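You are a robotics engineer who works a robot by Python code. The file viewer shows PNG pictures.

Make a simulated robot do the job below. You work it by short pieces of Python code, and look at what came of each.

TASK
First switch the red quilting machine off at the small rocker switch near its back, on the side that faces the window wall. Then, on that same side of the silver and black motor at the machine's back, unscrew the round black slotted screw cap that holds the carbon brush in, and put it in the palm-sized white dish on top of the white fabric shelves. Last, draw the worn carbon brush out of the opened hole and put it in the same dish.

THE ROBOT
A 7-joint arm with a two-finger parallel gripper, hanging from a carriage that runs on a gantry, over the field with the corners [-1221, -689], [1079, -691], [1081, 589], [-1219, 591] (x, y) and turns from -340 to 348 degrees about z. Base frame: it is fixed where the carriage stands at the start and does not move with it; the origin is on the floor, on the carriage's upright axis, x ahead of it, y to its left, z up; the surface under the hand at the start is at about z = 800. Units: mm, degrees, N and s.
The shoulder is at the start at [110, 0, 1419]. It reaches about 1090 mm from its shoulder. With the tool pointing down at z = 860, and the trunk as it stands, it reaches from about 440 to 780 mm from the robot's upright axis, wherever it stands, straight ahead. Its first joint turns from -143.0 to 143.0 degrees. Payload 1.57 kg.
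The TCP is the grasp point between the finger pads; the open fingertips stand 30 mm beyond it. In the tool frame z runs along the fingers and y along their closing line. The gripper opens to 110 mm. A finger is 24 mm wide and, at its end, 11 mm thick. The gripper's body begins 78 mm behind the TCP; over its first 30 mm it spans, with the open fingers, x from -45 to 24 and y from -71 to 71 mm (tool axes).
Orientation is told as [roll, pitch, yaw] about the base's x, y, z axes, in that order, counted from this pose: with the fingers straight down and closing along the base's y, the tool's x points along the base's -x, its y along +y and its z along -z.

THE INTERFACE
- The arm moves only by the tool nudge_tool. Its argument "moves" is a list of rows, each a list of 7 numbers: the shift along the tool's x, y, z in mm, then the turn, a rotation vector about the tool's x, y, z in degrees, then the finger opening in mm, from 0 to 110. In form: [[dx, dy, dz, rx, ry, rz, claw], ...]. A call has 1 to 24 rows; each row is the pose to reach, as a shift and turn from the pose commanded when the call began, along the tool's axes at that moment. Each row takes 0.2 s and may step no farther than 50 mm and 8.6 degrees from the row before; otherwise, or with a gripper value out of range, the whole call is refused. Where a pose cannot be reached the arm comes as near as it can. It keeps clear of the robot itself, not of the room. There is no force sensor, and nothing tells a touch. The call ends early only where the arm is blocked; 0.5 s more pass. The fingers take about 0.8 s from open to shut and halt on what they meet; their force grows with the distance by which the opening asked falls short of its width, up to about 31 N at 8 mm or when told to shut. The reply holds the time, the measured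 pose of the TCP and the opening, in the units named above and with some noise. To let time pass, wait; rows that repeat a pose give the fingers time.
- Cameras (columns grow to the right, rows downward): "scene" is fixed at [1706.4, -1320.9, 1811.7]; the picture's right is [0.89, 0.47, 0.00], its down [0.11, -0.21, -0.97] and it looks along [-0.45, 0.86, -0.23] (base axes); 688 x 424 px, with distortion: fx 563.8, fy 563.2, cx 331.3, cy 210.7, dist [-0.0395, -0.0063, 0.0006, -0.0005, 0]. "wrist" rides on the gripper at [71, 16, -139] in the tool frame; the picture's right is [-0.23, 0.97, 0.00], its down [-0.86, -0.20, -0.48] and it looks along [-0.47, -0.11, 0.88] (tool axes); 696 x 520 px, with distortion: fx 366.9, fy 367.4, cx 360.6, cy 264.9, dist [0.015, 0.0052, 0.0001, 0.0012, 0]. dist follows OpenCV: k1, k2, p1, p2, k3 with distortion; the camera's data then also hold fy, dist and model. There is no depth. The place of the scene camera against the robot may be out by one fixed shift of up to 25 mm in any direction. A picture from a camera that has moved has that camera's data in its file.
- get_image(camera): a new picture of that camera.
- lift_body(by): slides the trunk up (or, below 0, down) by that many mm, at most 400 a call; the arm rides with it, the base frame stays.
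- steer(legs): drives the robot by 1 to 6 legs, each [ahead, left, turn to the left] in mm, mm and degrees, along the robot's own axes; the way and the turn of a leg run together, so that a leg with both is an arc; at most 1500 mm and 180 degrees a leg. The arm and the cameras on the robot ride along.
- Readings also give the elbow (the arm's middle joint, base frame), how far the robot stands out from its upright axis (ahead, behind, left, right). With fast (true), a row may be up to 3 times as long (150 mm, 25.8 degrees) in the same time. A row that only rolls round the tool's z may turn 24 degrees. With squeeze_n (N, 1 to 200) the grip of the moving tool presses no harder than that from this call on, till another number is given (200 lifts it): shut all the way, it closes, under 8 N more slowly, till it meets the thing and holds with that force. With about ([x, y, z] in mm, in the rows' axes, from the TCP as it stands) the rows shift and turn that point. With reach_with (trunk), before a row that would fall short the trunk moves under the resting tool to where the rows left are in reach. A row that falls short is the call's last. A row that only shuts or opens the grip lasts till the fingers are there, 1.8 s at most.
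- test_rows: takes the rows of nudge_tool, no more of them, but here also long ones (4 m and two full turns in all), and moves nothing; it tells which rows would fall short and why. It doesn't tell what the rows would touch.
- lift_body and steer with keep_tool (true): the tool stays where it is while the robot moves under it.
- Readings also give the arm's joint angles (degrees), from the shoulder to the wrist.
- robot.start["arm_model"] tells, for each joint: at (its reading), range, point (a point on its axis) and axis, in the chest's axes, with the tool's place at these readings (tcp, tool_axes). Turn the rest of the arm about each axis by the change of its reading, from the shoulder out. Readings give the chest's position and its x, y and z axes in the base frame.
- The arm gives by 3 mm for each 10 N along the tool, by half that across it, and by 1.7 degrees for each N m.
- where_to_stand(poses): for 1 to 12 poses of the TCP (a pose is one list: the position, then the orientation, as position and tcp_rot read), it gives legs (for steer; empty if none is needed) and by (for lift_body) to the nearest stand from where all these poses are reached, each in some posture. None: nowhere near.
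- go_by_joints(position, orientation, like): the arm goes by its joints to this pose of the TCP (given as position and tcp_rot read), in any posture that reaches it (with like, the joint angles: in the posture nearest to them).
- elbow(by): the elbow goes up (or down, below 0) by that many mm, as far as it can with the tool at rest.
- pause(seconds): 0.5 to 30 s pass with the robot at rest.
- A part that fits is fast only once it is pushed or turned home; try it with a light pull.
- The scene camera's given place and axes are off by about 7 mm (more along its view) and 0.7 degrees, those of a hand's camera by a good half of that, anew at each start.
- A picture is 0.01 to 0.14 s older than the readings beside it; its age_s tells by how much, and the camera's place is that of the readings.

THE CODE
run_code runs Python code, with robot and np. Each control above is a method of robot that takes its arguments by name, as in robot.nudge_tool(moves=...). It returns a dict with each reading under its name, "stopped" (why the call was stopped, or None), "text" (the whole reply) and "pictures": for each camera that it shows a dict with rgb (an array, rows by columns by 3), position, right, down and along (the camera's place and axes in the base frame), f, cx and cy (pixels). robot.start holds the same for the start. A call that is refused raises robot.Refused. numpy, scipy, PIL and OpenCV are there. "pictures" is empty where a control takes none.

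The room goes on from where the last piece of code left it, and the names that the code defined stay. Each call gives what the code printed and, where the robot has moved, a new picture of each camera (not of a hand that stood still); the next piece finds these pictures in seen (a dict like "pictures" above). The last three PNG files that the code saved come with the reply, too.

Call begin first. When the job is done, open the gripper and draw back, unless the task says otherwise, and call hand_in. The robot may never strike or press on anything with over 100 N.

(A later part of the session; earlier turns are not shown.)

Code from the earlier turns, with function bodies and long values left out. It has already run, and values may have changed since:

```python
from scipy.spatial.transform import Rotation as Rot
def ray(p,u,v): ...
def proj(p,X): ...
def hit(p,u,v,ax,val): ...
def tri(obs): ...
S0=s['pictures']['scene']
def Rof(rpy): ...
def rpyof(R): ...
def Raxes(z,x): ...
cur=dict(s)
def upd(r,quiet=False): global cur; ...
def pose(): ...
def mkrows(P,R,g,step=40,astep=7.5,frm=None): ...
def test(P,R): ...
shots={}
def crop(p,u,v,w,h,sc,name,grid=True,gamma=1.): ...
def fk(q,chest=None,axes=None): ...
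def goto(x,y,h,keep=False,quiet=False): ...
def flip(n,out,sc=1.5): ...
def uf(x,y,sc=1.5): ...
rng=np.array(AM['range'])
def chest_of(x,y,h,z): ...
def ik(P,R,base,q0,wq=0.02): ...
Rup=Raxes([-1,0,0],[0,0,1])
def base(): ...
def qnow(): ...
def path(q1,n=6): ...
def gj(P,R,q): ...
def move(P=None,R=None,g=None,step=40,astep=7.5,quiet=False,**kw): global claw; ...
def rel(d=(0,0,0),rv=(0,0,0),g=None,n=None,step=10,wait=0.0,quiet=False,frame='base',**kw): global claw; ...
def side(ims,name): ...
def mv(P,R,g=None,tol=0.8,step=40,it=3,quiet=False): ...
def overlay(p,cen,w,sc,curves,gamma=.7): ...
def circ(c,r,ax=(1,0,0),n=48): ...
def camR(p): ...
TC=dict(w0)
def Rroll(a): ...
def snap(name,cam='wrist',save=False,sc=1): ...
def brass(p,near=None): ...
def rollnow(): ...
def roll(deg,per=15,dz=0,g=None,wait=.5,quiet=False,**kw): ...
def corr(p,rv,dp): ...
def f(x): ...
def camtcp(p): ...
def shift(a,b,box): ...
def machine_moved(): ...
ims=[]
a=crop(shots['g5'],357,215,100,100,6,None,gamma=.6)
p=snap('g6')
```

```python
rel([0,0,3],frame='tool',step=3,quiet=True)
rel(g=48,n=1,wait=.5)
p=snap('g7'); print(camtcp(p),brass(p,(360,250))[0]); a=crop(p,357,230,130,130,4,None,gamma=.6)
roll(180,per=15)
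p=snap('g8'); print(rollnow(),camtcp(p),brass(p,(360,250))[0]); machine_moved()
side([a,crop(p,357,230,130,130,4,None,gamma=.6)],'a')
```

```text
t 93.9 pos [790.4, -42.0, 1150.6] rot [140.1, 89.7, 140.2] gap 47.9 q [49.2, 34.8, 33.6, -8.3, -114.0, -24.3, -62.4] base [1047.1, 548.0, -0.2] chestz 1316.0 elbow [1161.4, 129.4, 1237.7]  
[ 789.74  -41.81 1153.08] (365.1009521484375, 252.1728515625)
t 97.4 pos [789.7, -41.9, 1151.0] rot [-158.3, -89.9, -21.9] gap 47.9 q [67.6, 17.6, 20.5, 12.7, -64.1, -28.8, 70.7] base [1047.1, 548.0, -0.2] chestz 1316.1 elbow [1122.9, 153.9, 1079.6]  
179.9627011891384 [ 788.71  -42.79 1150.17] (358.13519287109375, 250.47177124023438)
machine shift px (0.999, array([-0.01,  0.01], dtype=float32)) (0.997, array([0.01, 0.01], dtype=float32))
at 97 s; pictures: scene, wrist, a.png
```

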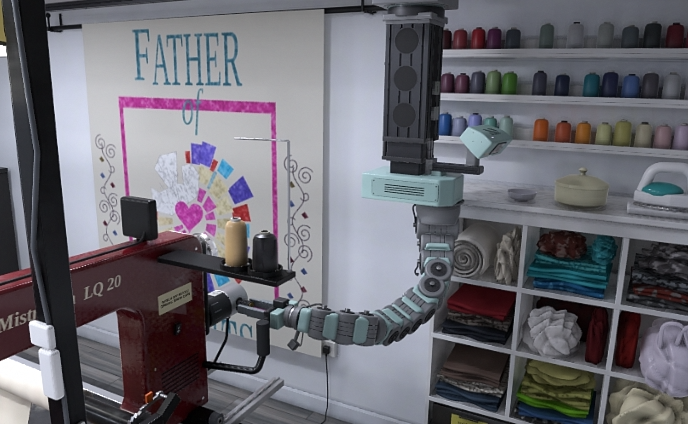

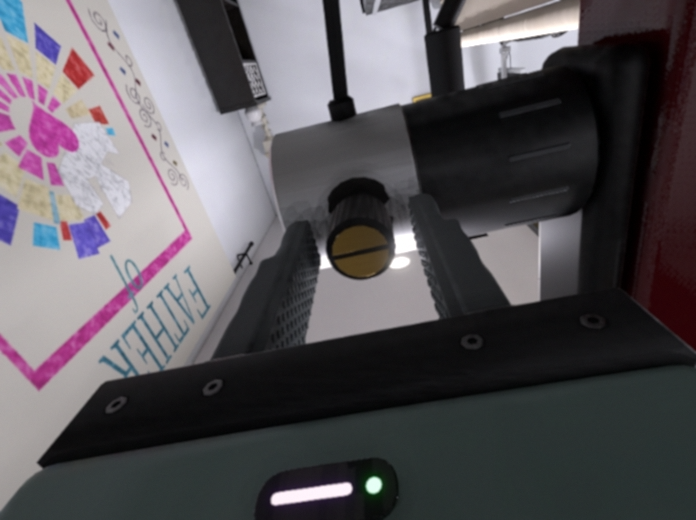

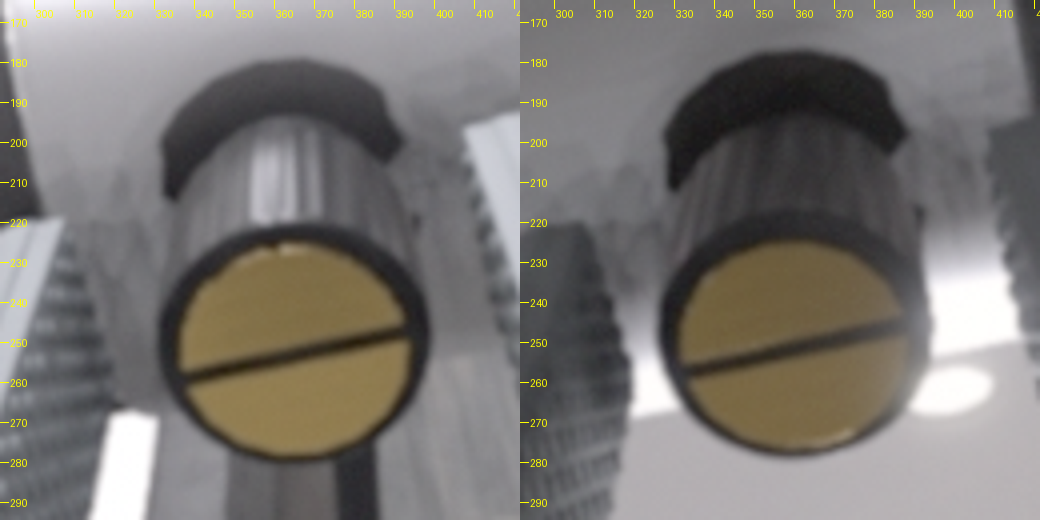

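```python
rel([0,1.5,-0.4],quiet=True)
rel(g=0,n=1,wait=.5)
p=snap('h0'); print(camtcp(p),brass(p,(360,250))[0])
ims=[]
for i in range(4):
    roll(-45,per=9,dz=-1.2 if i==0 else -0.3)
    p=snap('h%d'%(1+i)); print(camtcp(p),brass(p,(360,250))[0]); ims.append(crop(p,357,225,120,120,3,None,gamma=.6)); machine_moved()
rel([0,0,-2.5],frame='tool',step=1.5,wait=.5)
p=snap('h5'); print(camtcp(p),brass(p,(360,250))[0]); machine_moved()
print('motor vs hand',shift(shots['h4'],p,(280,90,450,175)))
side(ims,'a')
```

```text
t 99.4 pos [790.1, -40.1, 1151.0] rot [-133.0, -89.8, -47.2] gap 29.8 q [67.6, 17.5, 20.5, 12.9, -63.7, -28.9, 70.4] base [1047.1, 548.0, -0.2] chestz 1316.1 elbow [1121.2, 155.6, 1079.4]  
[ 789.91  -41.71 1149.74] (361.1760559082031, 249.9716796875)
t 101.4 pos [791.5, -39.0, 1149.2] rot [-90.0, -44.7, -90.0] gap 29.8 q [56.0, 18.1, 27.7, 9.8, -58.4, -27.6, 29.6] base [1047.1, 548.0, -0.2] chestz 1311.3 elbow [1135.6, 157.4, 1095.7]  
[ 788.93  -38.3  1150.54] (362.5479431152344, 250.5927734375)
machine shift px (0.98, array([ 0.84, -0.37], dtype=float32)) (0.994, array([ 0.54, -0.22], dtype=float32))
t 103.2 pos [789.6, -39.3, 1150.8] rot [-90.1, 0.2, -90.1] gap 29.8 q [49.0, 20.0, 31.1, 6.3, -61.3, -25.6, -9.6] base [1047.1, 548.0, -0.2] chestz 1310.6 elbow [1151.8, 155.7, 1116.5]  
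[ 789.57  -38.45 1149.78] (362.0976867675781, 250.40652465820312)
machine shift px (0.985, array([ 0.71, -0.27], dtype=float32)) (0.992, array([ 0.5 , -0.19], dtype=float32))
t 105.0 pos [789.8, -39.4, 1150.5] rot [-90.1, 45.3, -90.2] gap 29.8 q [48.8, 20.1, 31.1, 6.1, -61.7, -25.5, -54.1] base [1047.1, 548.0, -0.2] chestz 1312.9 elbow [1152.7, 156.1, 1119.1]  
[ 790.71  -38.39 1151.42] (362.02703857421875, 250.4497528076172)
machine shift px (0.987, array([ 0.63, -0.25], dtype=float32)) (0.991, array([ 0.48, -0.22], dtype=float32))
t 107.0 pos [790.0, -39.3, 1150.5] rot [85.5, 89.6, 85.3] gap 29.8 q [49.6, 19.7, 30.7, 6.6, -60.8, -25.8, -99.9] base [1047.1, 548.0, -0.2] chestz 1315.1 elbow [1151.1, 155.7, 1118.1]  
[ 790.9   -40.18 1150.54] (362.28314208984375, 250.35006713867188)
machine shift px (0.986, array([ 0.62, -0.23], dtype=float32)) (0.992, array([ 0.47, -0.16], dtype=float32))
t 108.1 pos [790.0, -39.6, 1150.5] rot [84.2, 89.6, 84.1] gap 29.8 q [49.6, 19.8, 30.7, 6.6, -60.8, -25.8, -99.9] base [1047.1, 548.0, -0.2] chestz 1315.1 elbow [1151.1, 155.7, 1118.1]  
[ 790.92  -40.47 1150.62] (362.2712707519531, 250.27389526367188)
machine shift px (0.96, array([ 0.47, -0.18], dtype=float32)) (0.992, array([ 0.36, -0.15], dtype=float32))
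motor vs hand (0.994, array([-0.01,  0.03], dtype=float32))
at 108 s; pictures: scene, wrist, a.png
```

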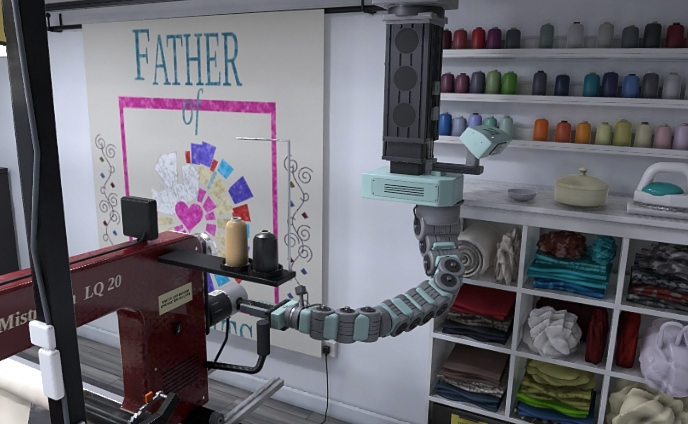

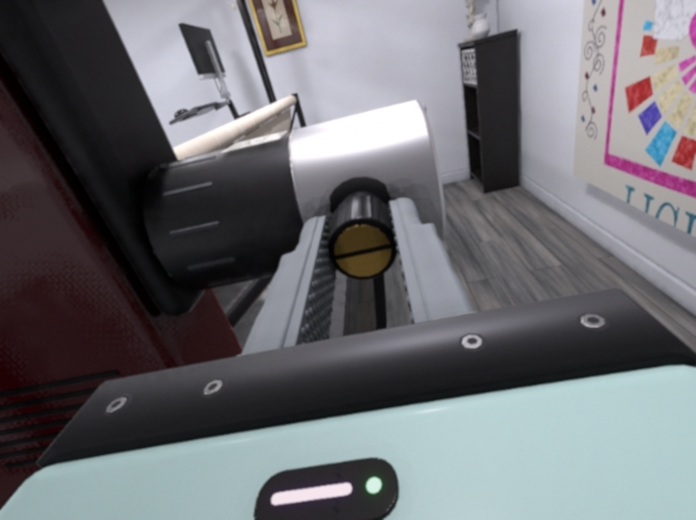

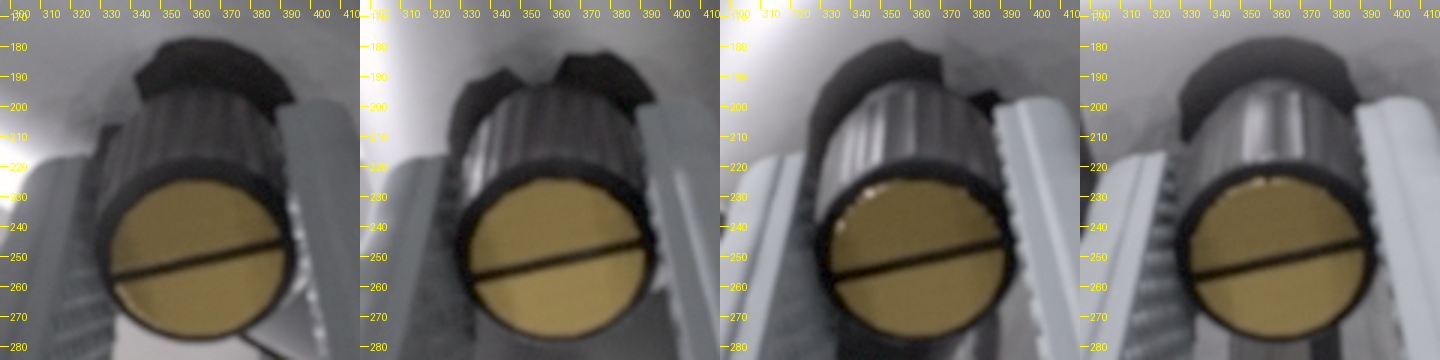

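```python
def reset_stroke(back):
    rel([0,0,back],frame='tool',step=3,quiet=True)
    rel(g=48,n=1,wait=.5,quiet=True)
    p=snap('ra'); ca=np.array(brass(p,(360,250))[0]); print('open at 0',camtcp(p),ca)
    roll(180,per=15,quiet=True)
    p=snap('rb'); cb=np.array(brass(p,(360,250))[0]); print('open at 180',rollnow(),camtcp(p),cb,cur['joint angles'])
    # offset of the cap in tool axes, from the two opposite views
    Xa=hit(TC,*ca,2,6);Xb=hit(TC,*cb,2,6); off=(Xb-Xa)/2; print('offset tool',off,'mean',(Xa+Xb)/2)
    return off
def stroke(tag,pull=2.5):
    rel(g=0,n=1,wait=.5,quiet=True)
    p=snap(tag+'0'); print('grip',cur['finger_gap'],camtcp(p),brass(p,(360,250))[0])
    ims=[]
    for i in range(4):
        roll(-45,per=9,dz=-0.8 if i==0 else -0.3,quiet=True)
        p=snap(tag+str(1+i)); print(camtcp(p),np.array(brass(p,(360,250))[0])); ims.append(crop(p,357,225,120,120,3,None,gamma=.6))
    rel([0,0,-pull],frame='tool',step=1.5,wait=.5)
    p=snap(tag+'5'); print(camtcp(p),np.array(brass(p,(360,250))[0])); machine_moved()
    print('motor vs hand',shift(shots[tag+'4'],p,(280,90,450,175)))
    side(ims,'a')
off=reset_stroke(3.5)
if np.linalg.norm(off)>.7: rel([off[0]*.7,off[1]*.7,0],frame='tool',quiet=True)
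stroke('i')
```

```text
open at 0 [ 790.78  -41.03 1151.22] [364.29 250.26]
open at 180 179.80027409082717 [ 790.21  -41.04 1151.54] [358.09 250.56] [78.6, 17.5, 12.6, 14.8, -72.7, -29.3, 66.3]
offset tool [ 0.24 -1.36  0.  ] mean [0.25 0.48 6.  ]
grip 30.0 [ 790.83  -40.38 1149.94] (360.9331359863281, 249.6156005859375)
[ 790.06  -38.37 1150.51] [362.63 250.2 ]
[ 790.3   -40.38 1150.87] [362.11 249.88]
[ 791.31  -38.89 1151.14] [362.12 250.04]
[ 791.71  -39.42 1153.09] [362.4  251.58]
t 124.4 pos [796.0, -40.3, 1150.3] rot [67.5, 89.8, 67.3] gap 30.0 q [49.8, 19.5, 30.4, 7.0, -60.4, -26.2, -100.6] base [1047.1, 548.0, -0.2] chestz 1314.9 elbow [1152.5, 157.1, 1113.5]  
[ 795.4   -41.19 1153.03] [362.51 251.6 ]
machine shift px (0.963, array([ 0.49, -0.19], dtype=float32)) (0.992, array([ 0.38, -0.17], dtype=float32))
motor vs hand (0.993, array([ 0.68, -1.11], dtype=float32))
at 124 s; pictures: scene, wrist, a.png
```

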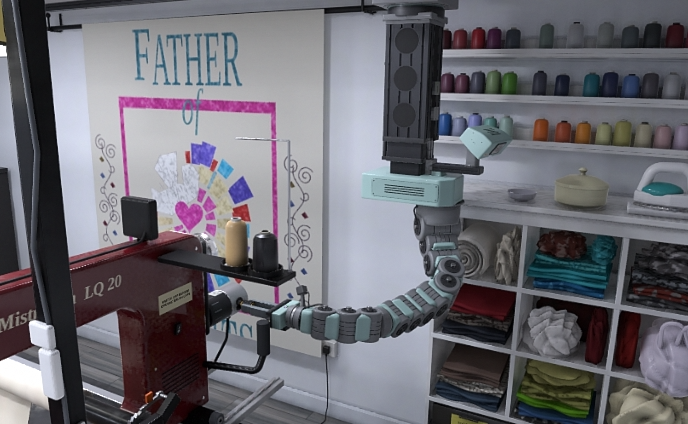

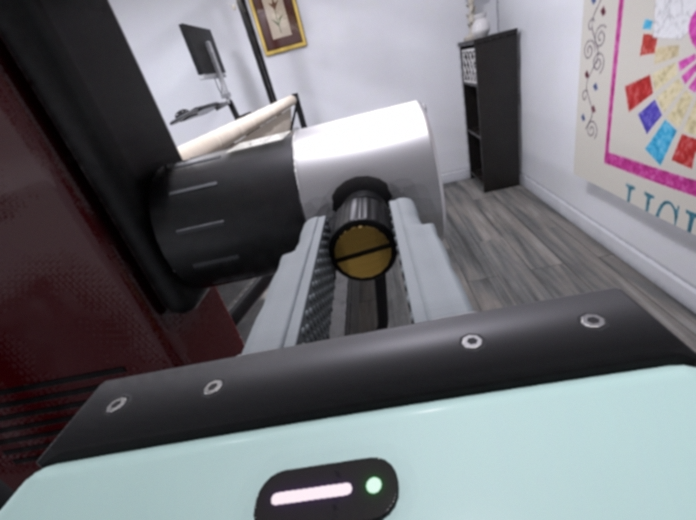

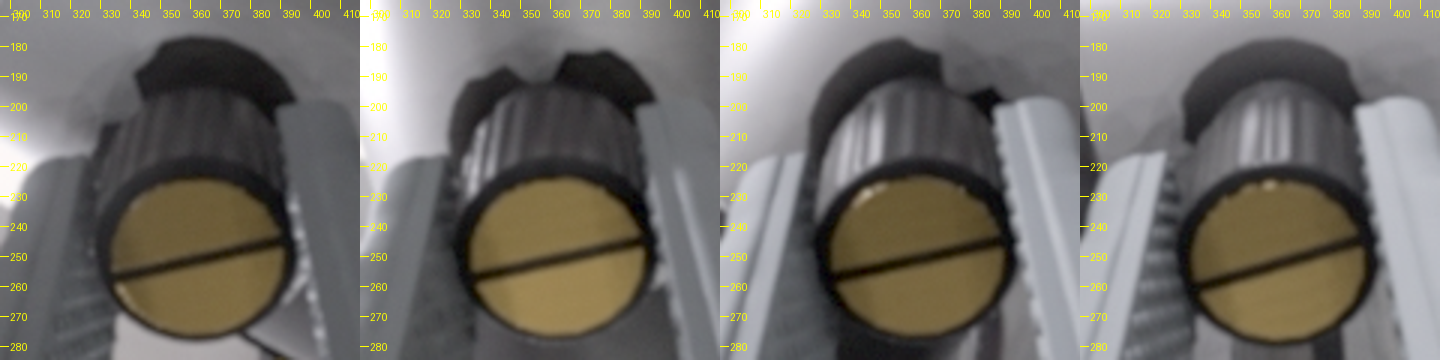

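```python
ims=[]
for i,d in enumerate((5,10,15)):
    rel([d,0,-0.3 if i==0 else 0],step=2.5,wait=.5)
    p=snap('j%d'%i); print(camtcp(p),np.array(brass(p,(360,250))[0])); ims.append(crop(p,357,210,150,150,3,None,gamma=.6)); machine_moved()
side(ims,'a')
crop(shots['sc'],250,305,80,50,12,'b',gamma=.7)
```

```text
t 125.8 pos [801.3, -38.7, 1150.3] rot [70.9, 89.8, 70.9] gap 30.0 q [48.8, 19.3, 30.7, 7.1, -59.5, -26.5, -100.8] base [1047.1, 548.0, -0.2] chestz 1314.9 elbow [1156.9, 159.4, 1112.6]  
[ 799.37  -40.24 1150.61] [362.5  251.58]
machine shift px (0.965, array([ 0.51, -0.21], dtype=float32)) (0.993, array([ 0.36, -0.15], dtype=float32))
t 127.5 pos [812.4, -39.1, 1149.3] rot [68.2, 89.8, 68.1] gap 30.0 q [48.4, 18.8, 30.5, 7.8, -58.5, -27.2, -102.1] base [1047.1, 548.0, -0.2] chestz 1312.5 elbow [1156.6, 162.1, 1106.0]  
[ 810.78  -38.92 1151.9 ] [362.44 251.48]
machine shift px (0.965, array([ 0.48, -0.22], dtype=float32)) (0.993, array([ 0.35, -0.14], dtype=float32))
t 129.8 pos [826.3, -40.0, 1150.0] rot [69.1, 89.8, 69.0] gap 30.0 q [47.1, 18.6, 30.6, 8.1, -58.2, -27.9, -102.6] base [1047.1, 548.0, -0.2] chestz 1312.5 elbow [1167.5, 162.6, 1105.9]  
[ 825.53  -40.93 1152.03] [362.56 251.55]
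machine shift px (0.965, array([ 0.5, -0.2], dtype=float32)) (0.994, array([ 0.29, -0.11], dtype=float32))
at 130 s; pictures: scene, wrist, a.png, b.png
```

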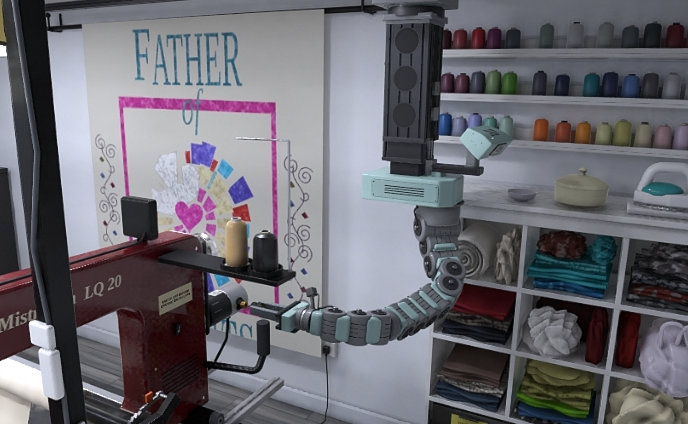

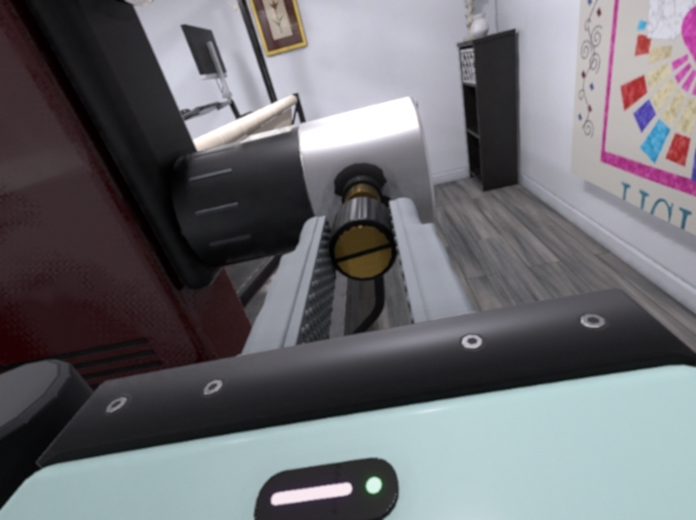

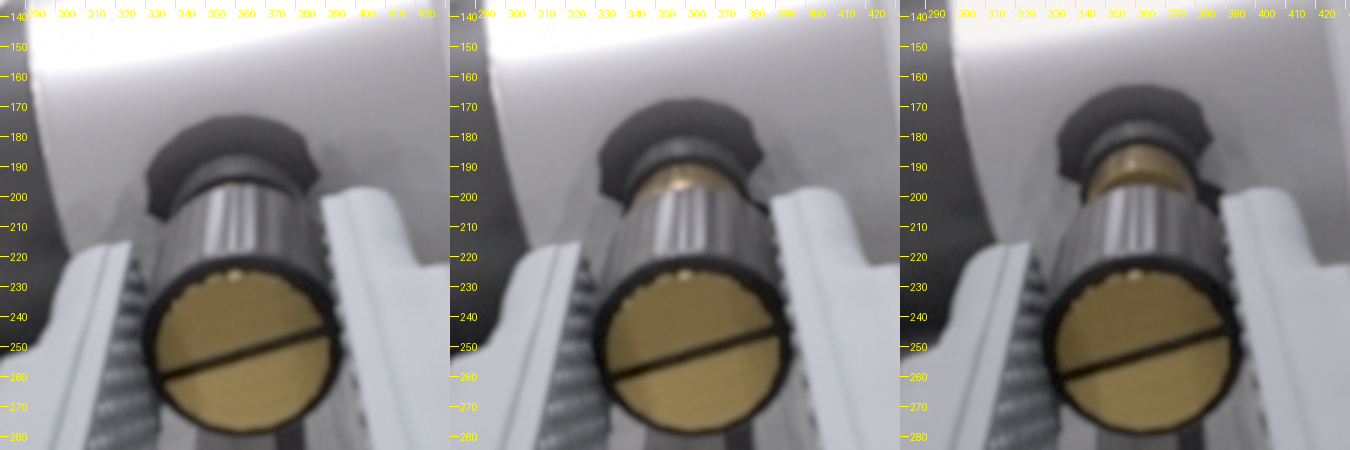

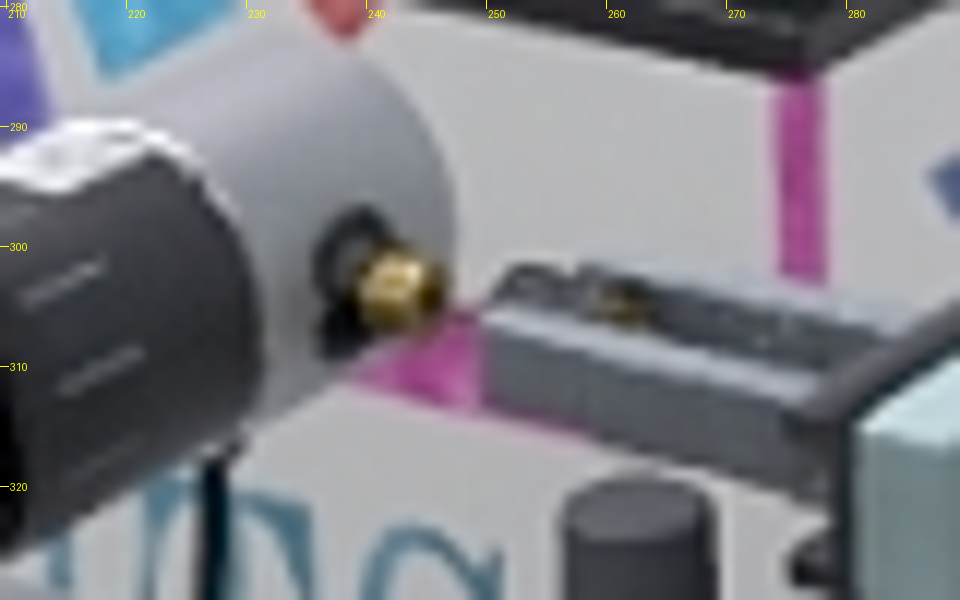

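```python
rel([40,0,0],step=8,quiet=True)
mv([865,-10,1120],Rup,it=0,step=15)
p=snap('k1'); u,v=proj(p,[755,-40,1150]); a=crop(p,u,v,80,80,8,None,gamma=.7)
mv([855,35,1120],Raxes([-0.75,-0.6,0],[0,0,1]),it=0,step=15)
p=snap('k2'); u,v=proj(p,[755,-40,1150]); b=crop(p,u,v,80,80,8,None,gamma=.7)
side([a,b],'a')
```

```text
t 133.0 pos [864.6, -11.2, 1119.1] rot [67.0, 89.8, 66.9] gap 30.0 q [50.2, 12.8, 28.6, 14.4, -49.6, -33.7, -107.9] base [1047.1, 548.0, -0.2] chestz 1313.5 elbow [1155.2, 195.7, 1051.3]  
t 135.1 pos [854.8, 35.6, 1119.9] rot [174.7, 89.7, -147.0] gap 29.9 q [98.9, 2.3, 23.8, 34.8, -23.1, -28.9, -125.9] base [1047.1, 548.0, -0.2] chestz 1312.1 elbow [1011.7, 375.9, 995.3]
at 135 s; pictures: scene, wrist, a.png
```

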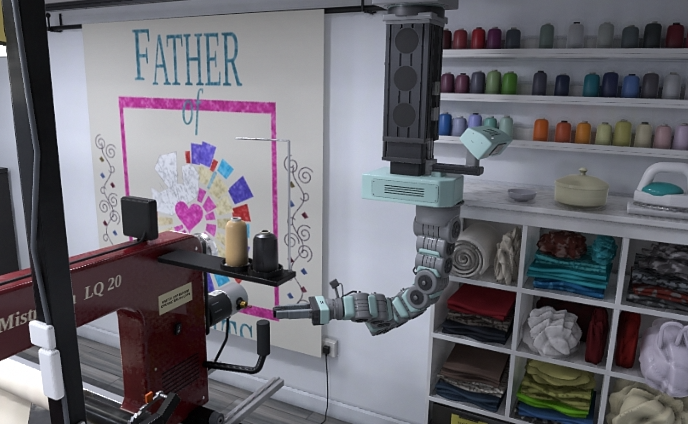

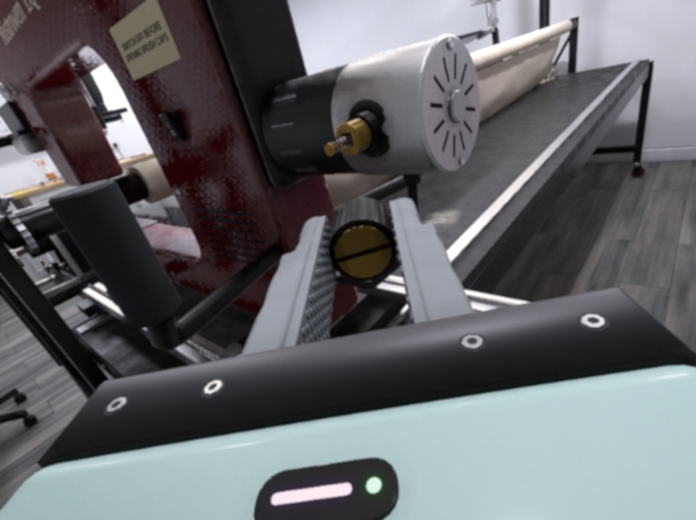

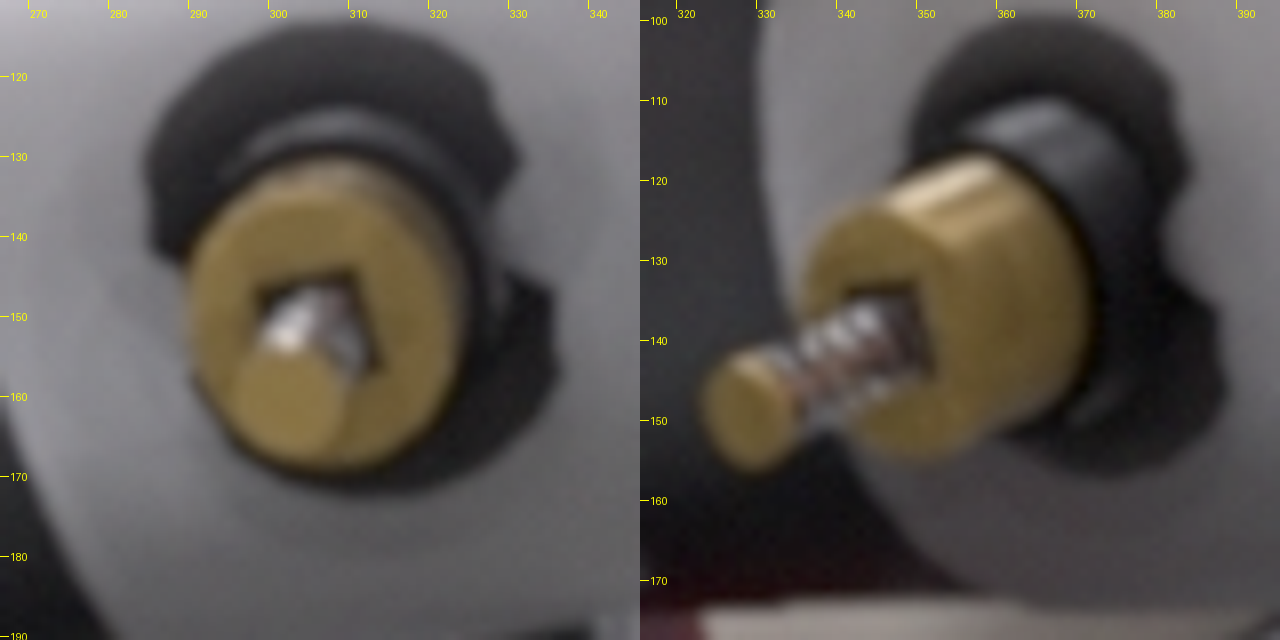

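```python
k1,k2=shots['k1'],shots['k2']
print('disc',tri([(k1,302.3,161),(k2,329,149.3)]),'holder',tri([(k1,306.3,151.5),(k2,346.5,139)]))
mv([1000,0,1180],Rup,it=0,step=25)
D=np.array([1380,821,1375.])
def clear_shelf(pts):
    # distance of arm centre line to the shelf box and thread shelves
    L=[]
    for a,b in zip(pts[:-2],pts[1:-1]):
        for t in np.linspace(0,1,6): L.append(a*(1-t)+b*t)
    L=np.array(L)
    def dbox(lo,hi): return np.linalg.norm(np.maximum(0,np.maximum(np.array(lo)-L,L-np.array(hi))),axis=1).min()
    return min(dbox([1066,731,0],[2120,1125,1370]),dbox([950,1010,1500],[2120,1125,2200]),dbox([1480,740,1370],[2120,950,1500]))
def margin(q): return np.min(np.minimum(q-rng[:,0],rng[:,1]-q)*np.array([1,3,2,4,1,3,1]))
np.random.seed(0)
for b in [(1048,250,0,1405),(1048,100,45,1405),(900,300,30,1405),(1048,400,0,1405)]:
  for tilt in (0,30):
    az=np.arctan2(D[1]-b[1],D[0]-b[0]); hd=np.array([np.cos(az),np.sin(az),0])
    z=np.sin(np.radians(tilt))*hd+[0,0,-np.cos(np.radians(tilt))]
    R=Raxes(z,hd); best=[]
    for i in range(8):
        q0=np.array([-(np.degrees(az)-b[2]),np.random.uniform(10,35),np.random.uniform(-20,20),np.random.uniform(-10,35),np.random.uniform(-90,90),np.random.uniform(-35,35),np.random.uniform(-100,100)])
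        q,e,pts=ik(D+[0,0,60],R,b,q0)
        best.append((e>2,-margin(q),e,q,pts))
    best.sort(key=lambda t:t[:3]); _,m,e,q,pts=best[0]
    print(b,tilt,'e %.1f'%e,q,'marg %.0f'%-m,'clear %.0f'%clear_shelf(pts),'el',pts[3])
```

```text
disc (array([ 783.96,  -38.89, 1150.55]), array([0.31, 0.31])) holder (array([ 766.24,  -38.28, 1152.16]), array([0.22, 0.22]))
t 137.4 pos [999.1, -0.9, 1181.8] rot [10.0, 89.7, 10.2] gap 29.9 q [44.0, 15.2, 23.8, 16.6, -66.6, -37.6, -120.1] base [1047.1, 548.0, -0.2] chestz 1311.6 elbow [1251.5, 187.7, 1075.4]  
(1048, 250, 0, 1405) 0 e 37.6 [ -42.24   37.    -16.12    0.49 -164.     35.45   18.2 ] marg 0 clear 121 el [1346.08  650.8  1486.5 ]
(1048, 250, 0, 1405) 30 e 40.4 [-44.95  31.97 -18.73  12.43 164.    38.03  14.37] marg 0 clear 56 el [1324.11  683.73 1400.21]
(1048, 100, 45, 1405) 0 e 92.3 [-35.68  37.     9.35  -3.11 164.    29.39  -3.47] marg 0 clear 155 el [1245.13  596.96 1495.66]
(1048, 100, 45, 1405) 30 e 67.4 [ -1.91  31.89 -16.64   8.38 164.    31.77  12.18] marg 0 clear 96 el [1295.33  614.32 1399.74]
(900, 300, 30, 1405) 0 e 33.8 [   6.53   37.    -16.5     0.84 -164.     35.98   12.98] marg 0 clear 128 el [1299.21  675.78 1485.56]
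(900, 300, 30, 1405) 30 e 54.9 [ -36.24   31.52   17.32   12.62 -164.     37.43   -8.35] marg 0 clear 35 el [1273.62  705.22 1393.02]
(1048, 400, 0, 1405) 0 e 29.5 [-98.23  37.    27.65   4.5  159.71  39.   -17.03] marg 0 clear 65 el [1286.73  764.48 1460.93]
(1048, 400, 0, 1405) 30 e 53.7 [-102.79   31.04   36.     14.64 -164.     39.    -11.69] marg 0 clear 8 el [1298.68  741.74 1377.65]
at 137 s; pictures: scene, wrist
```

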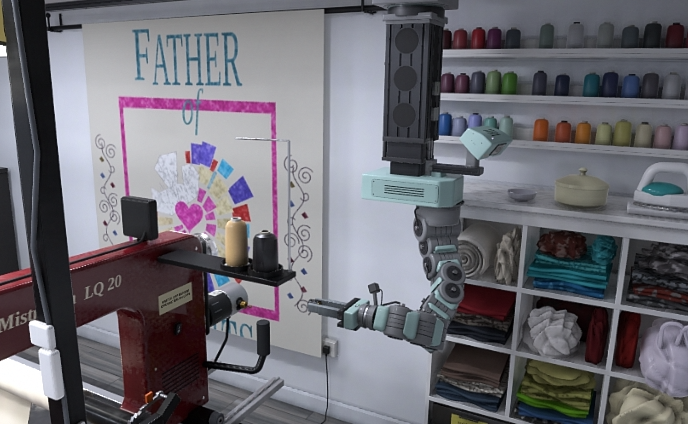

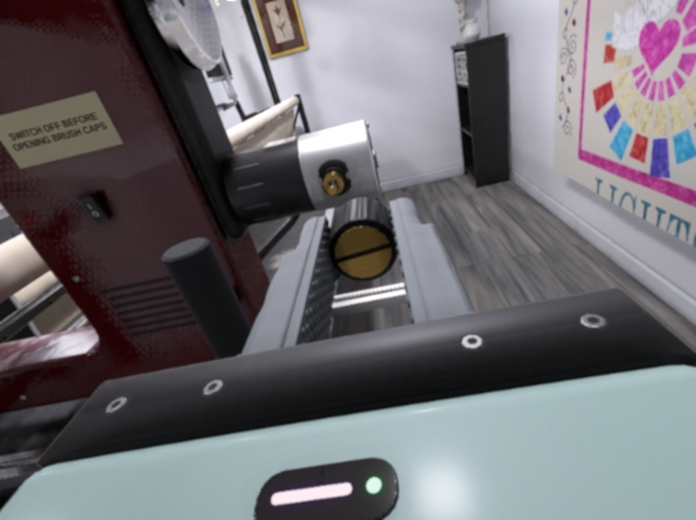

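```python
pts,Rq=fk(qnow(),np.array(cur['chest position']),cur['chest axes']); print('fk',pts[-1],cur['position'])
np.random.seed(1)
for tilt in (0,20,35,45,55,65):
  for dist in (500,600,700,800,880):
    az=np.radians(70); hd=np.array([np.cos(az),np.sin(az),0])
    sh=D-dist*hd; b=(sh[0]-110,sh[1],0,1405)
    z=np.sin(np.radians(tilt))*hd+[0,0,-np.cos(np.radians(tilt))]
    R=Raxes(z,hd); best=[]
    for i in range(5):
        q0=np.array([-70,np.random.uniform(25,37),np.random.uniform(-10,10),np.random.uniform(-10,20),np.random.uniform(-20,20),np.random.uniform(-38,-15),np.random.uniform(-170,170)])
        q,e,pts=ik(D+[0,0,20]-35*z,R,b,q0)
        best.append((round(e/3),-margin(q),e,q,pts))
    best.sort(key=lambda t:t[:3]); _,m,e,q,pts=best[0]
    if e<15: print(tilt,dist,np.array(b),'e %.1f'%e,q.round(),'marg %.0f'%-m,'clear %.0f'%clear_shelf(pts),'el',pts[3].round())
for tilt in (0,30,45,60):
    z=np.sin(np.radians(tilt))*hd+[0,0,-np.cos(np.radians(tilt))]; R=Raxes(z,hd)
    ps=[[float(v) for v in list(D+[0,0,h]-35*z)+list(rpyof(R))] for h in (10,70)]
    print(tilt,robot.where_to_stand(poses=ps)['text'])
```

```text
fk [1029.62   16.28 1162.85] [999.1, -0.9, 1181.8]
45 700 [1030.59  163.22    0.   1405.  ] e 0.0 [-115.   37.   30.   15.   -3.  -39.  155.] marg 0 clear 166 el [1182.  537. 1453.]
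45 800 [ 996.38   69.25    0.   1405.  ] e 0.0 [-82.  34.  11.  15.   4. -39. 172.] marg 0 clear 166 el [1233.  505. 1441.]
55 700 [1030.59  163.22    0.   1405.  ] e 10.8 [-123.   37.   36.   15.    1.  -35.  154.] marg 0 clear 165 el [1168.  514. 1437.]
55 800 [ 996.38   69.25    0.   1405.  ] e 0.0 [ -21.   36.  -31.   13.   -0.  -32. -159.] marg 2 clear 160 el [1311.  428. 1443.]
55 880 [ 969.02   -5.93    0.   1405.  ] e 5.6 [ -49.   36.  -12.    8.    1.  -28. -172.] marg 0 clear 160 el [1254.  413. 1475.]
65 700 [1030.59  163.22    0.   1405.  ] e 0.5 [ -93.   27.   36.   27.   57.  -39. -159.] marg 0 clear 142 el [1338.  480. 1330.]
65 800 [ 996.38   69.25    0.   1405.  ] e 0.0 [-108.   32.   32.   15.   20.  -30.  164.] marg 8 clear 143 el [1190.  449. 1390.]
65 880 [ 969.02   -5.93    0.   1405.  ] e 0.0 [ -34.   37.  -24.    7.   -2.  -23. -162.] marg 1 clear 143 el [1265.  385. 1465.]
0 legs: None
by: None
30 legs: None
by: None
45 legs: [[-300.0, -150.0, 0.0]]
by: 100.0
60 legs: [[-148.3, 36.1, 0.0]]
by: 0.0
at 137 s; pictures: scene, wrist
```

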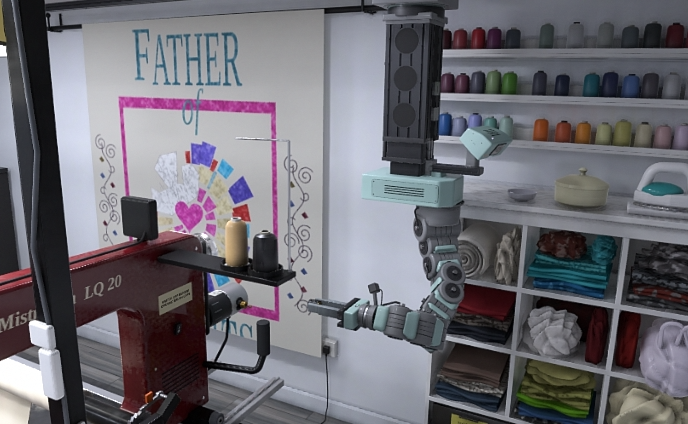

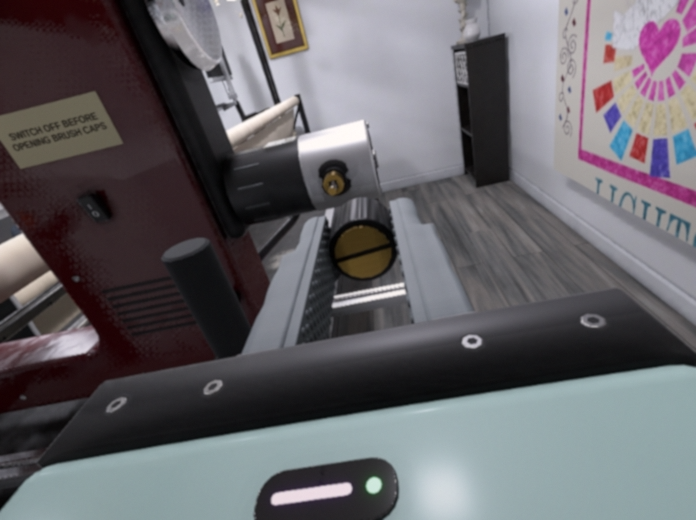

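```python
LOG=[]
_upd=upd
def upd(r,quiet=False):
    LOG.append({k:r[k] for k in ('position','tcp_rot','joint angles','chest position','chest axes','elbow')}); return _upd(r,quiet)
goto(1047,548,55)
goto(900,300,55)
print(cur['trunk travel left (down, up)'])
upd(robot.lift_body(by=cur['trunk travel left (down, up)'][1]-3))
p=snap('t0'); print(brass(p,(360,250)))
P,R=pose(); print(P,R[:,2],cur['stands out'])
```

```text
t 140.1 pos [1469.2, 192.4, 1180.3] rot [11.5, 89.6, 66.6] gap 29.9 q [44.0, 15.2, 23.8, 16.6, -66.6, -37.6, -120.1] base [1048.1, 548.7, 54.5] chestz 1311.6 elbow [1458.5, 507.5, 1071.7]  
t 142.2 pos [1320.4, -57.0, 1180.5] rot [9.8, 89.6, 64.8] gap 29.9 q [44.0, 15.2, 23.8, 16.6, -66.6, -37.6, -120.1] base [898.2, 300.1, 54.5] chestz 1312.2 elbow [1312.1, 257.2, 1073.3]  
[-490.0, 105.0]
t 144.0 pos [1320.1, -57.0, 1282.6] rot [8.3, 89.8, 63.4] gap 29.9 q [44.9, 15.2, 23.1, 16.8, -67.5, -37.6, -120.4] base [897.9, 299.7, 54.5] chestz 1414.8 elbow [1313.2, 259.8, 1172.6]  
((362.8070373535156, 251.46556091308594), (54.12545394897461, 59.194637298583984), 88.1408920288086)
[1320.1  -57.  1282.6] [-0.57 -0.82 -0.  ] [336.0, 140.0, 107.0, 615.0]
at 144 s; pictures: scene, wrist
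```

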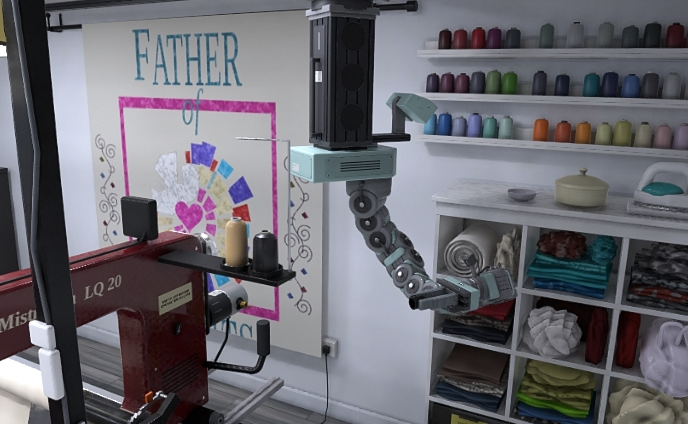

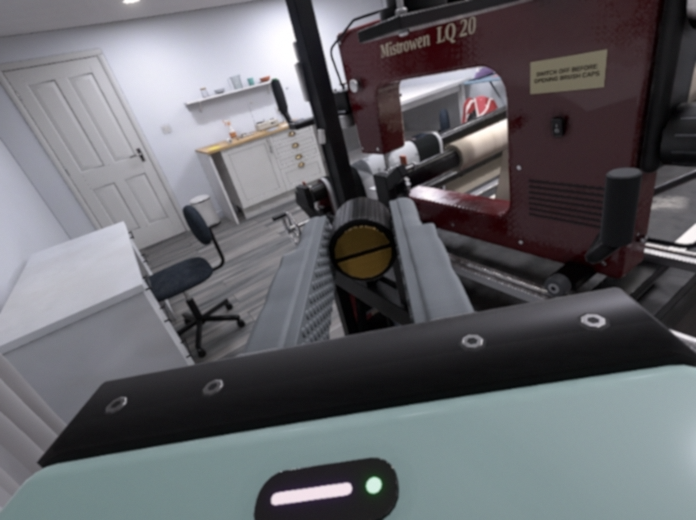

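```python
def Rtilt(az,tilt,rl=0):
    a=np.radians(az);t=np.radians(tilt);hd=np.array([np.cos(a),np.sin(a),0]);z=np.sin(t)*hd+[0,0,-np.cos(t)]
    return Raxes(z,[0,0,1])@Rot.from_euler('z',rl,degrees=True).as_matrix()
sh=np.array([962,389,0.])
for dist in (560,620,680):
  for daz in (-25,-45):
    for tilt in (50,60):
        Rn=Rtilt(-27+daz,tilt); Wc=sh+dist*np.array([np.cos(np.radians(-27)),np.sin(np.radians(-27)),0])
        Pn=Wc+233*Rn[:,2]; Pn[2]=1470
        print(dist,daz,tilt,end=' '); test(Pn,Rn)
```

```text
560 -25 50 every row is in reach
560 -25 60 every row is in reach
560 -45 50 every row is in reach
560 -45 60 every row is in reach
620 -25 50 every row is in reach
620 -25 60 every row is in reach
620 -45 50 every row is in reach
620 -45 60 every row is in reach
680 -25 50 would fall short: row 12 (row 12: joint 2 at its end (1 is at the shoulder); short by 22.0 mm and 4.0 degrees; no clear posture reaches the last pose from here; it does with the tool turned by [6.0, -8.0, 11.0] degrees about the base axes; with reach_with the robot looks for a place from which the rows are in reach)
680 -25 60 every row is in reach
680 -45 50 would fall short: row 12 (row 12: joint 2 at its end (1 is at the shoulder); short by 30.0 mm and 5.0 degrees; no clear posture reaches the last pose from here; it does with the tool turned by [3.0, -9.0, 11.0] degrees about the base axes; with reach_with the robot looks for a place from which the rows are in reach)
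680 -45 60 would fall short: row 12 (row 12: joint 2 at its end (1 is at the shoulder); short by 7.0 mm and 1.0 degrees; no clear posture reaches the last pose from here; it does with the tool turned by [2.0, -7.0, 13.0] degrees about the base axes; with reach_with the robot looks for a place from which the rows are in reach)
at 144 s; pictures: scene, wrist
```

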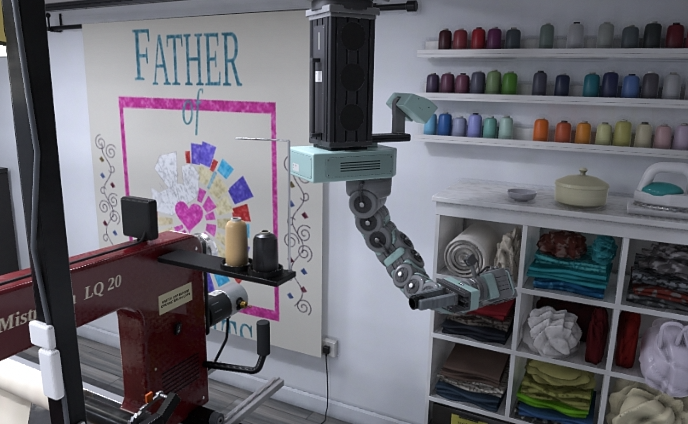

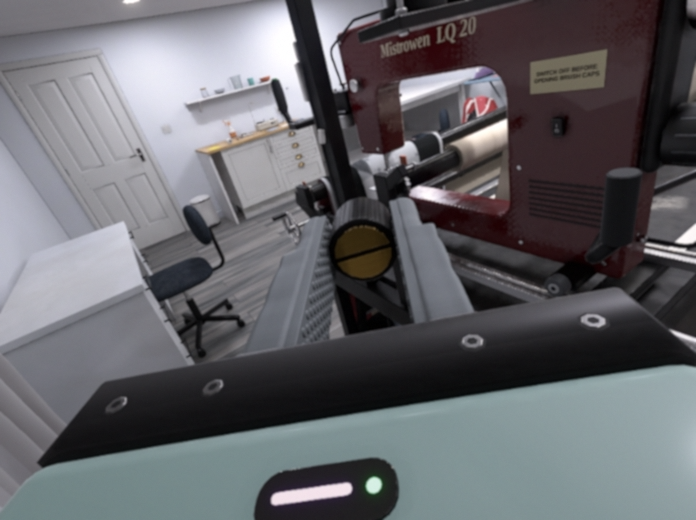

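```python
Rn=Rtilt(-27-25,50); Wc=sh+580*np.array([np.cos(np.radians(-27)),np.sin(np.radians(-27)),0])
Pn=Wc+233*Rn[:,2]; Pn[2]=1470
mv(Pn,Rn,it=0,step=20)
p=snap('t1'); print(brass(p,(360,250))); print(cur['stands out'],cur['trunk travel left (down, up)'])
```

```text
t 148.8 pos [1589.6, -15.2, 1470.8] rot [0.0, 50.0, 128.0] gap 29.9 q [77.4, 31.6, -0.2, 17.2, -24.5, -38.4, -171.1] base [897.9, 299.7, 54.5] chestz 1413.3 elbow [1363.5, 219.3, 1463.2]  
((362.6007385253906, 251.8593292236328), (53.336647033691406, 59.01435089111328), 92.86495971679688)
[336.0, 140.0, 100.0, 782.0] [-592.0, 3.0]
at 149 s; pictures: scene, wrist
```

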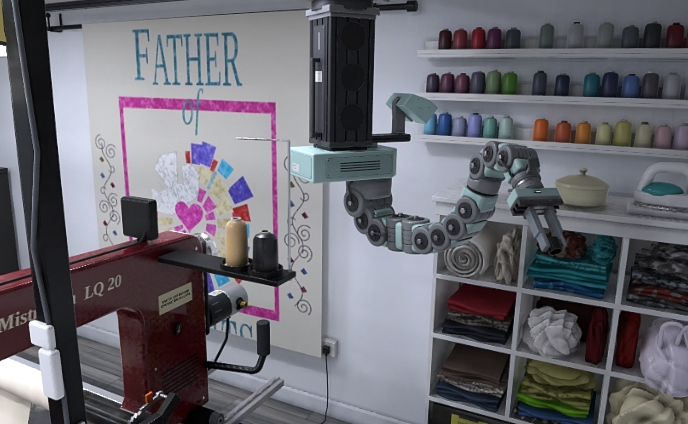

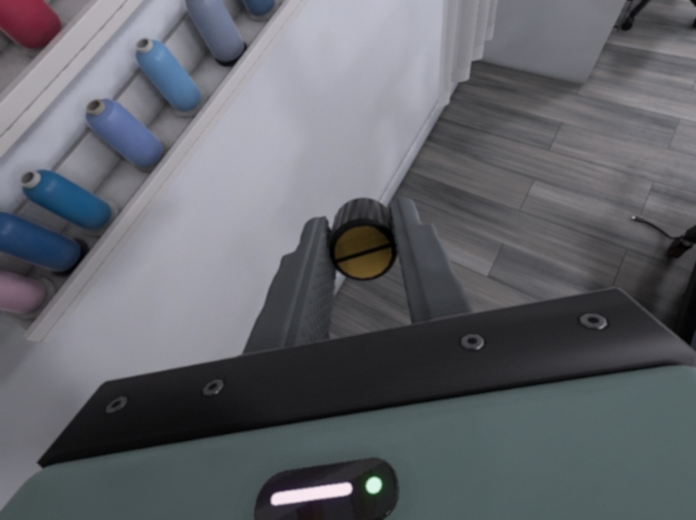

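```python
print('tray corners',hit(S0,279,283,2,1385),hit(S0,295,272,2,1385))
goto(1000,60,54.5)
goto(1000,60,120)
snap('d0',save=True)
goto(1000,60,143)
p=snap('d1')
```

```text
tray corners [1084.74 -377.09 1385.  ] [1078.81 -302.27 1385.  ]
t 150.7 pos [1688.9, -254.8, 1472.0] rot [0.0, 50.1, 127.8] gap 29.9 q [77.4, 31.6, -0.2, 17.2, -24.5, -38.4, -171.1] base [998.5, 57.9, 54.3] chestz 1414.1 elbow [1466.7, -20.3, 1467.2]  
t 153.8 pos [1572.6, 559.0, 1470.7] rot [0.1, 50.0, -166.6] gap 29.9 q [77.3, 31.6, -0.2, 17.2, -24.6, -38.4, -171.1] base [999.4, 62.2, 119.8] chestz 1414.1 elbow [1262.2, 452.1, 1466.9]  
t 155.6 pos [1330.8, 744.0, 1472.0] rot [0.1, 50.0, -143.5] gap 29.9 q [77.4, 31.6, -0.1, 17.2, -24.5, -38.4, -171.1] base [995.2, 60.9, 142.8] chestz 1414.1 elbow [1091.0, 523.3, 1466.2]
at 156 s; pictures: scene, wrist, d0.png
```

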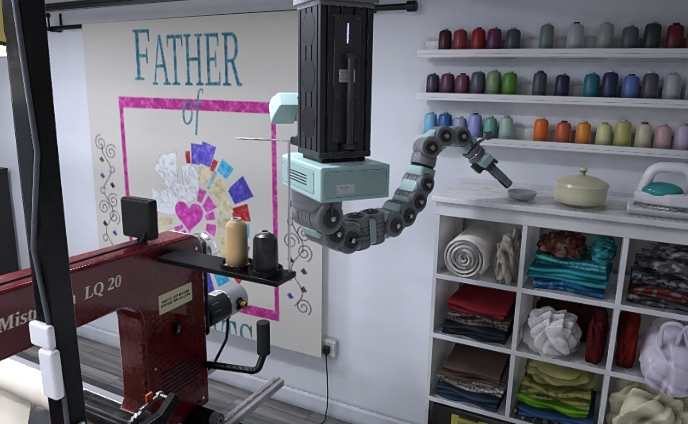

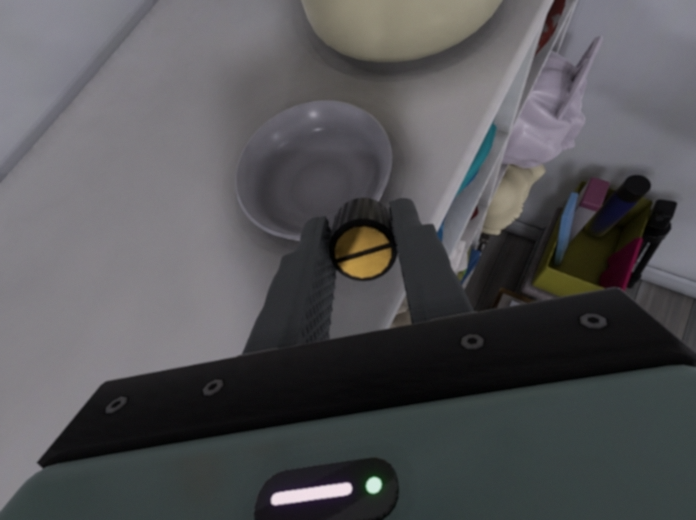

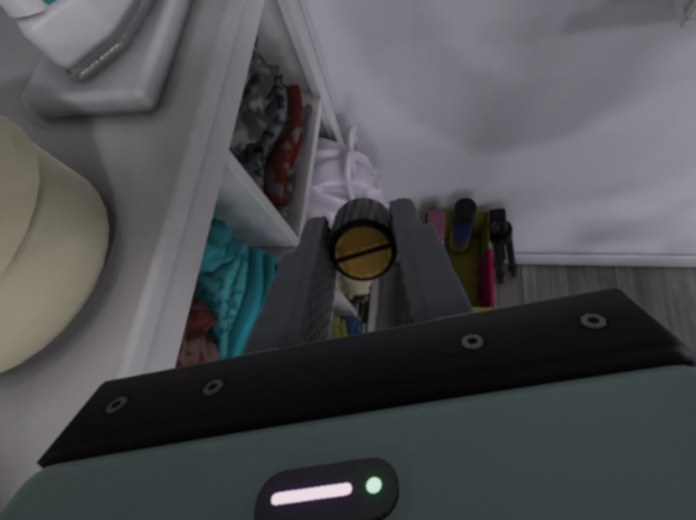

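```python
goto(985,150,142.8)
p=snap('d2')
crop(shots['d1'],315,170,200,180,5,'a',gamma=.8)
u,v=proj(p,[1385,820,1395]); crop(p,u,v,220,200,5,'b',gamma=.8)
crop(snap('sc','scene'),520,185,80,50,12,'c')
```

```text
t 156.9 pos [1319.9, 834.2, 1470.9] rot [0.1, 50.0, -143.6] gap 29.9 q [77.4, 31.6, -0.2, 17.2, -24.5, -38.4, -171.1] base [984.5, 153.1, 142.9] chestz 1414.1 elbow [1076.1, 610.8, 1466.3]
at 157 s; pictures: scene, wrist, a.png, b.png, c.png
```

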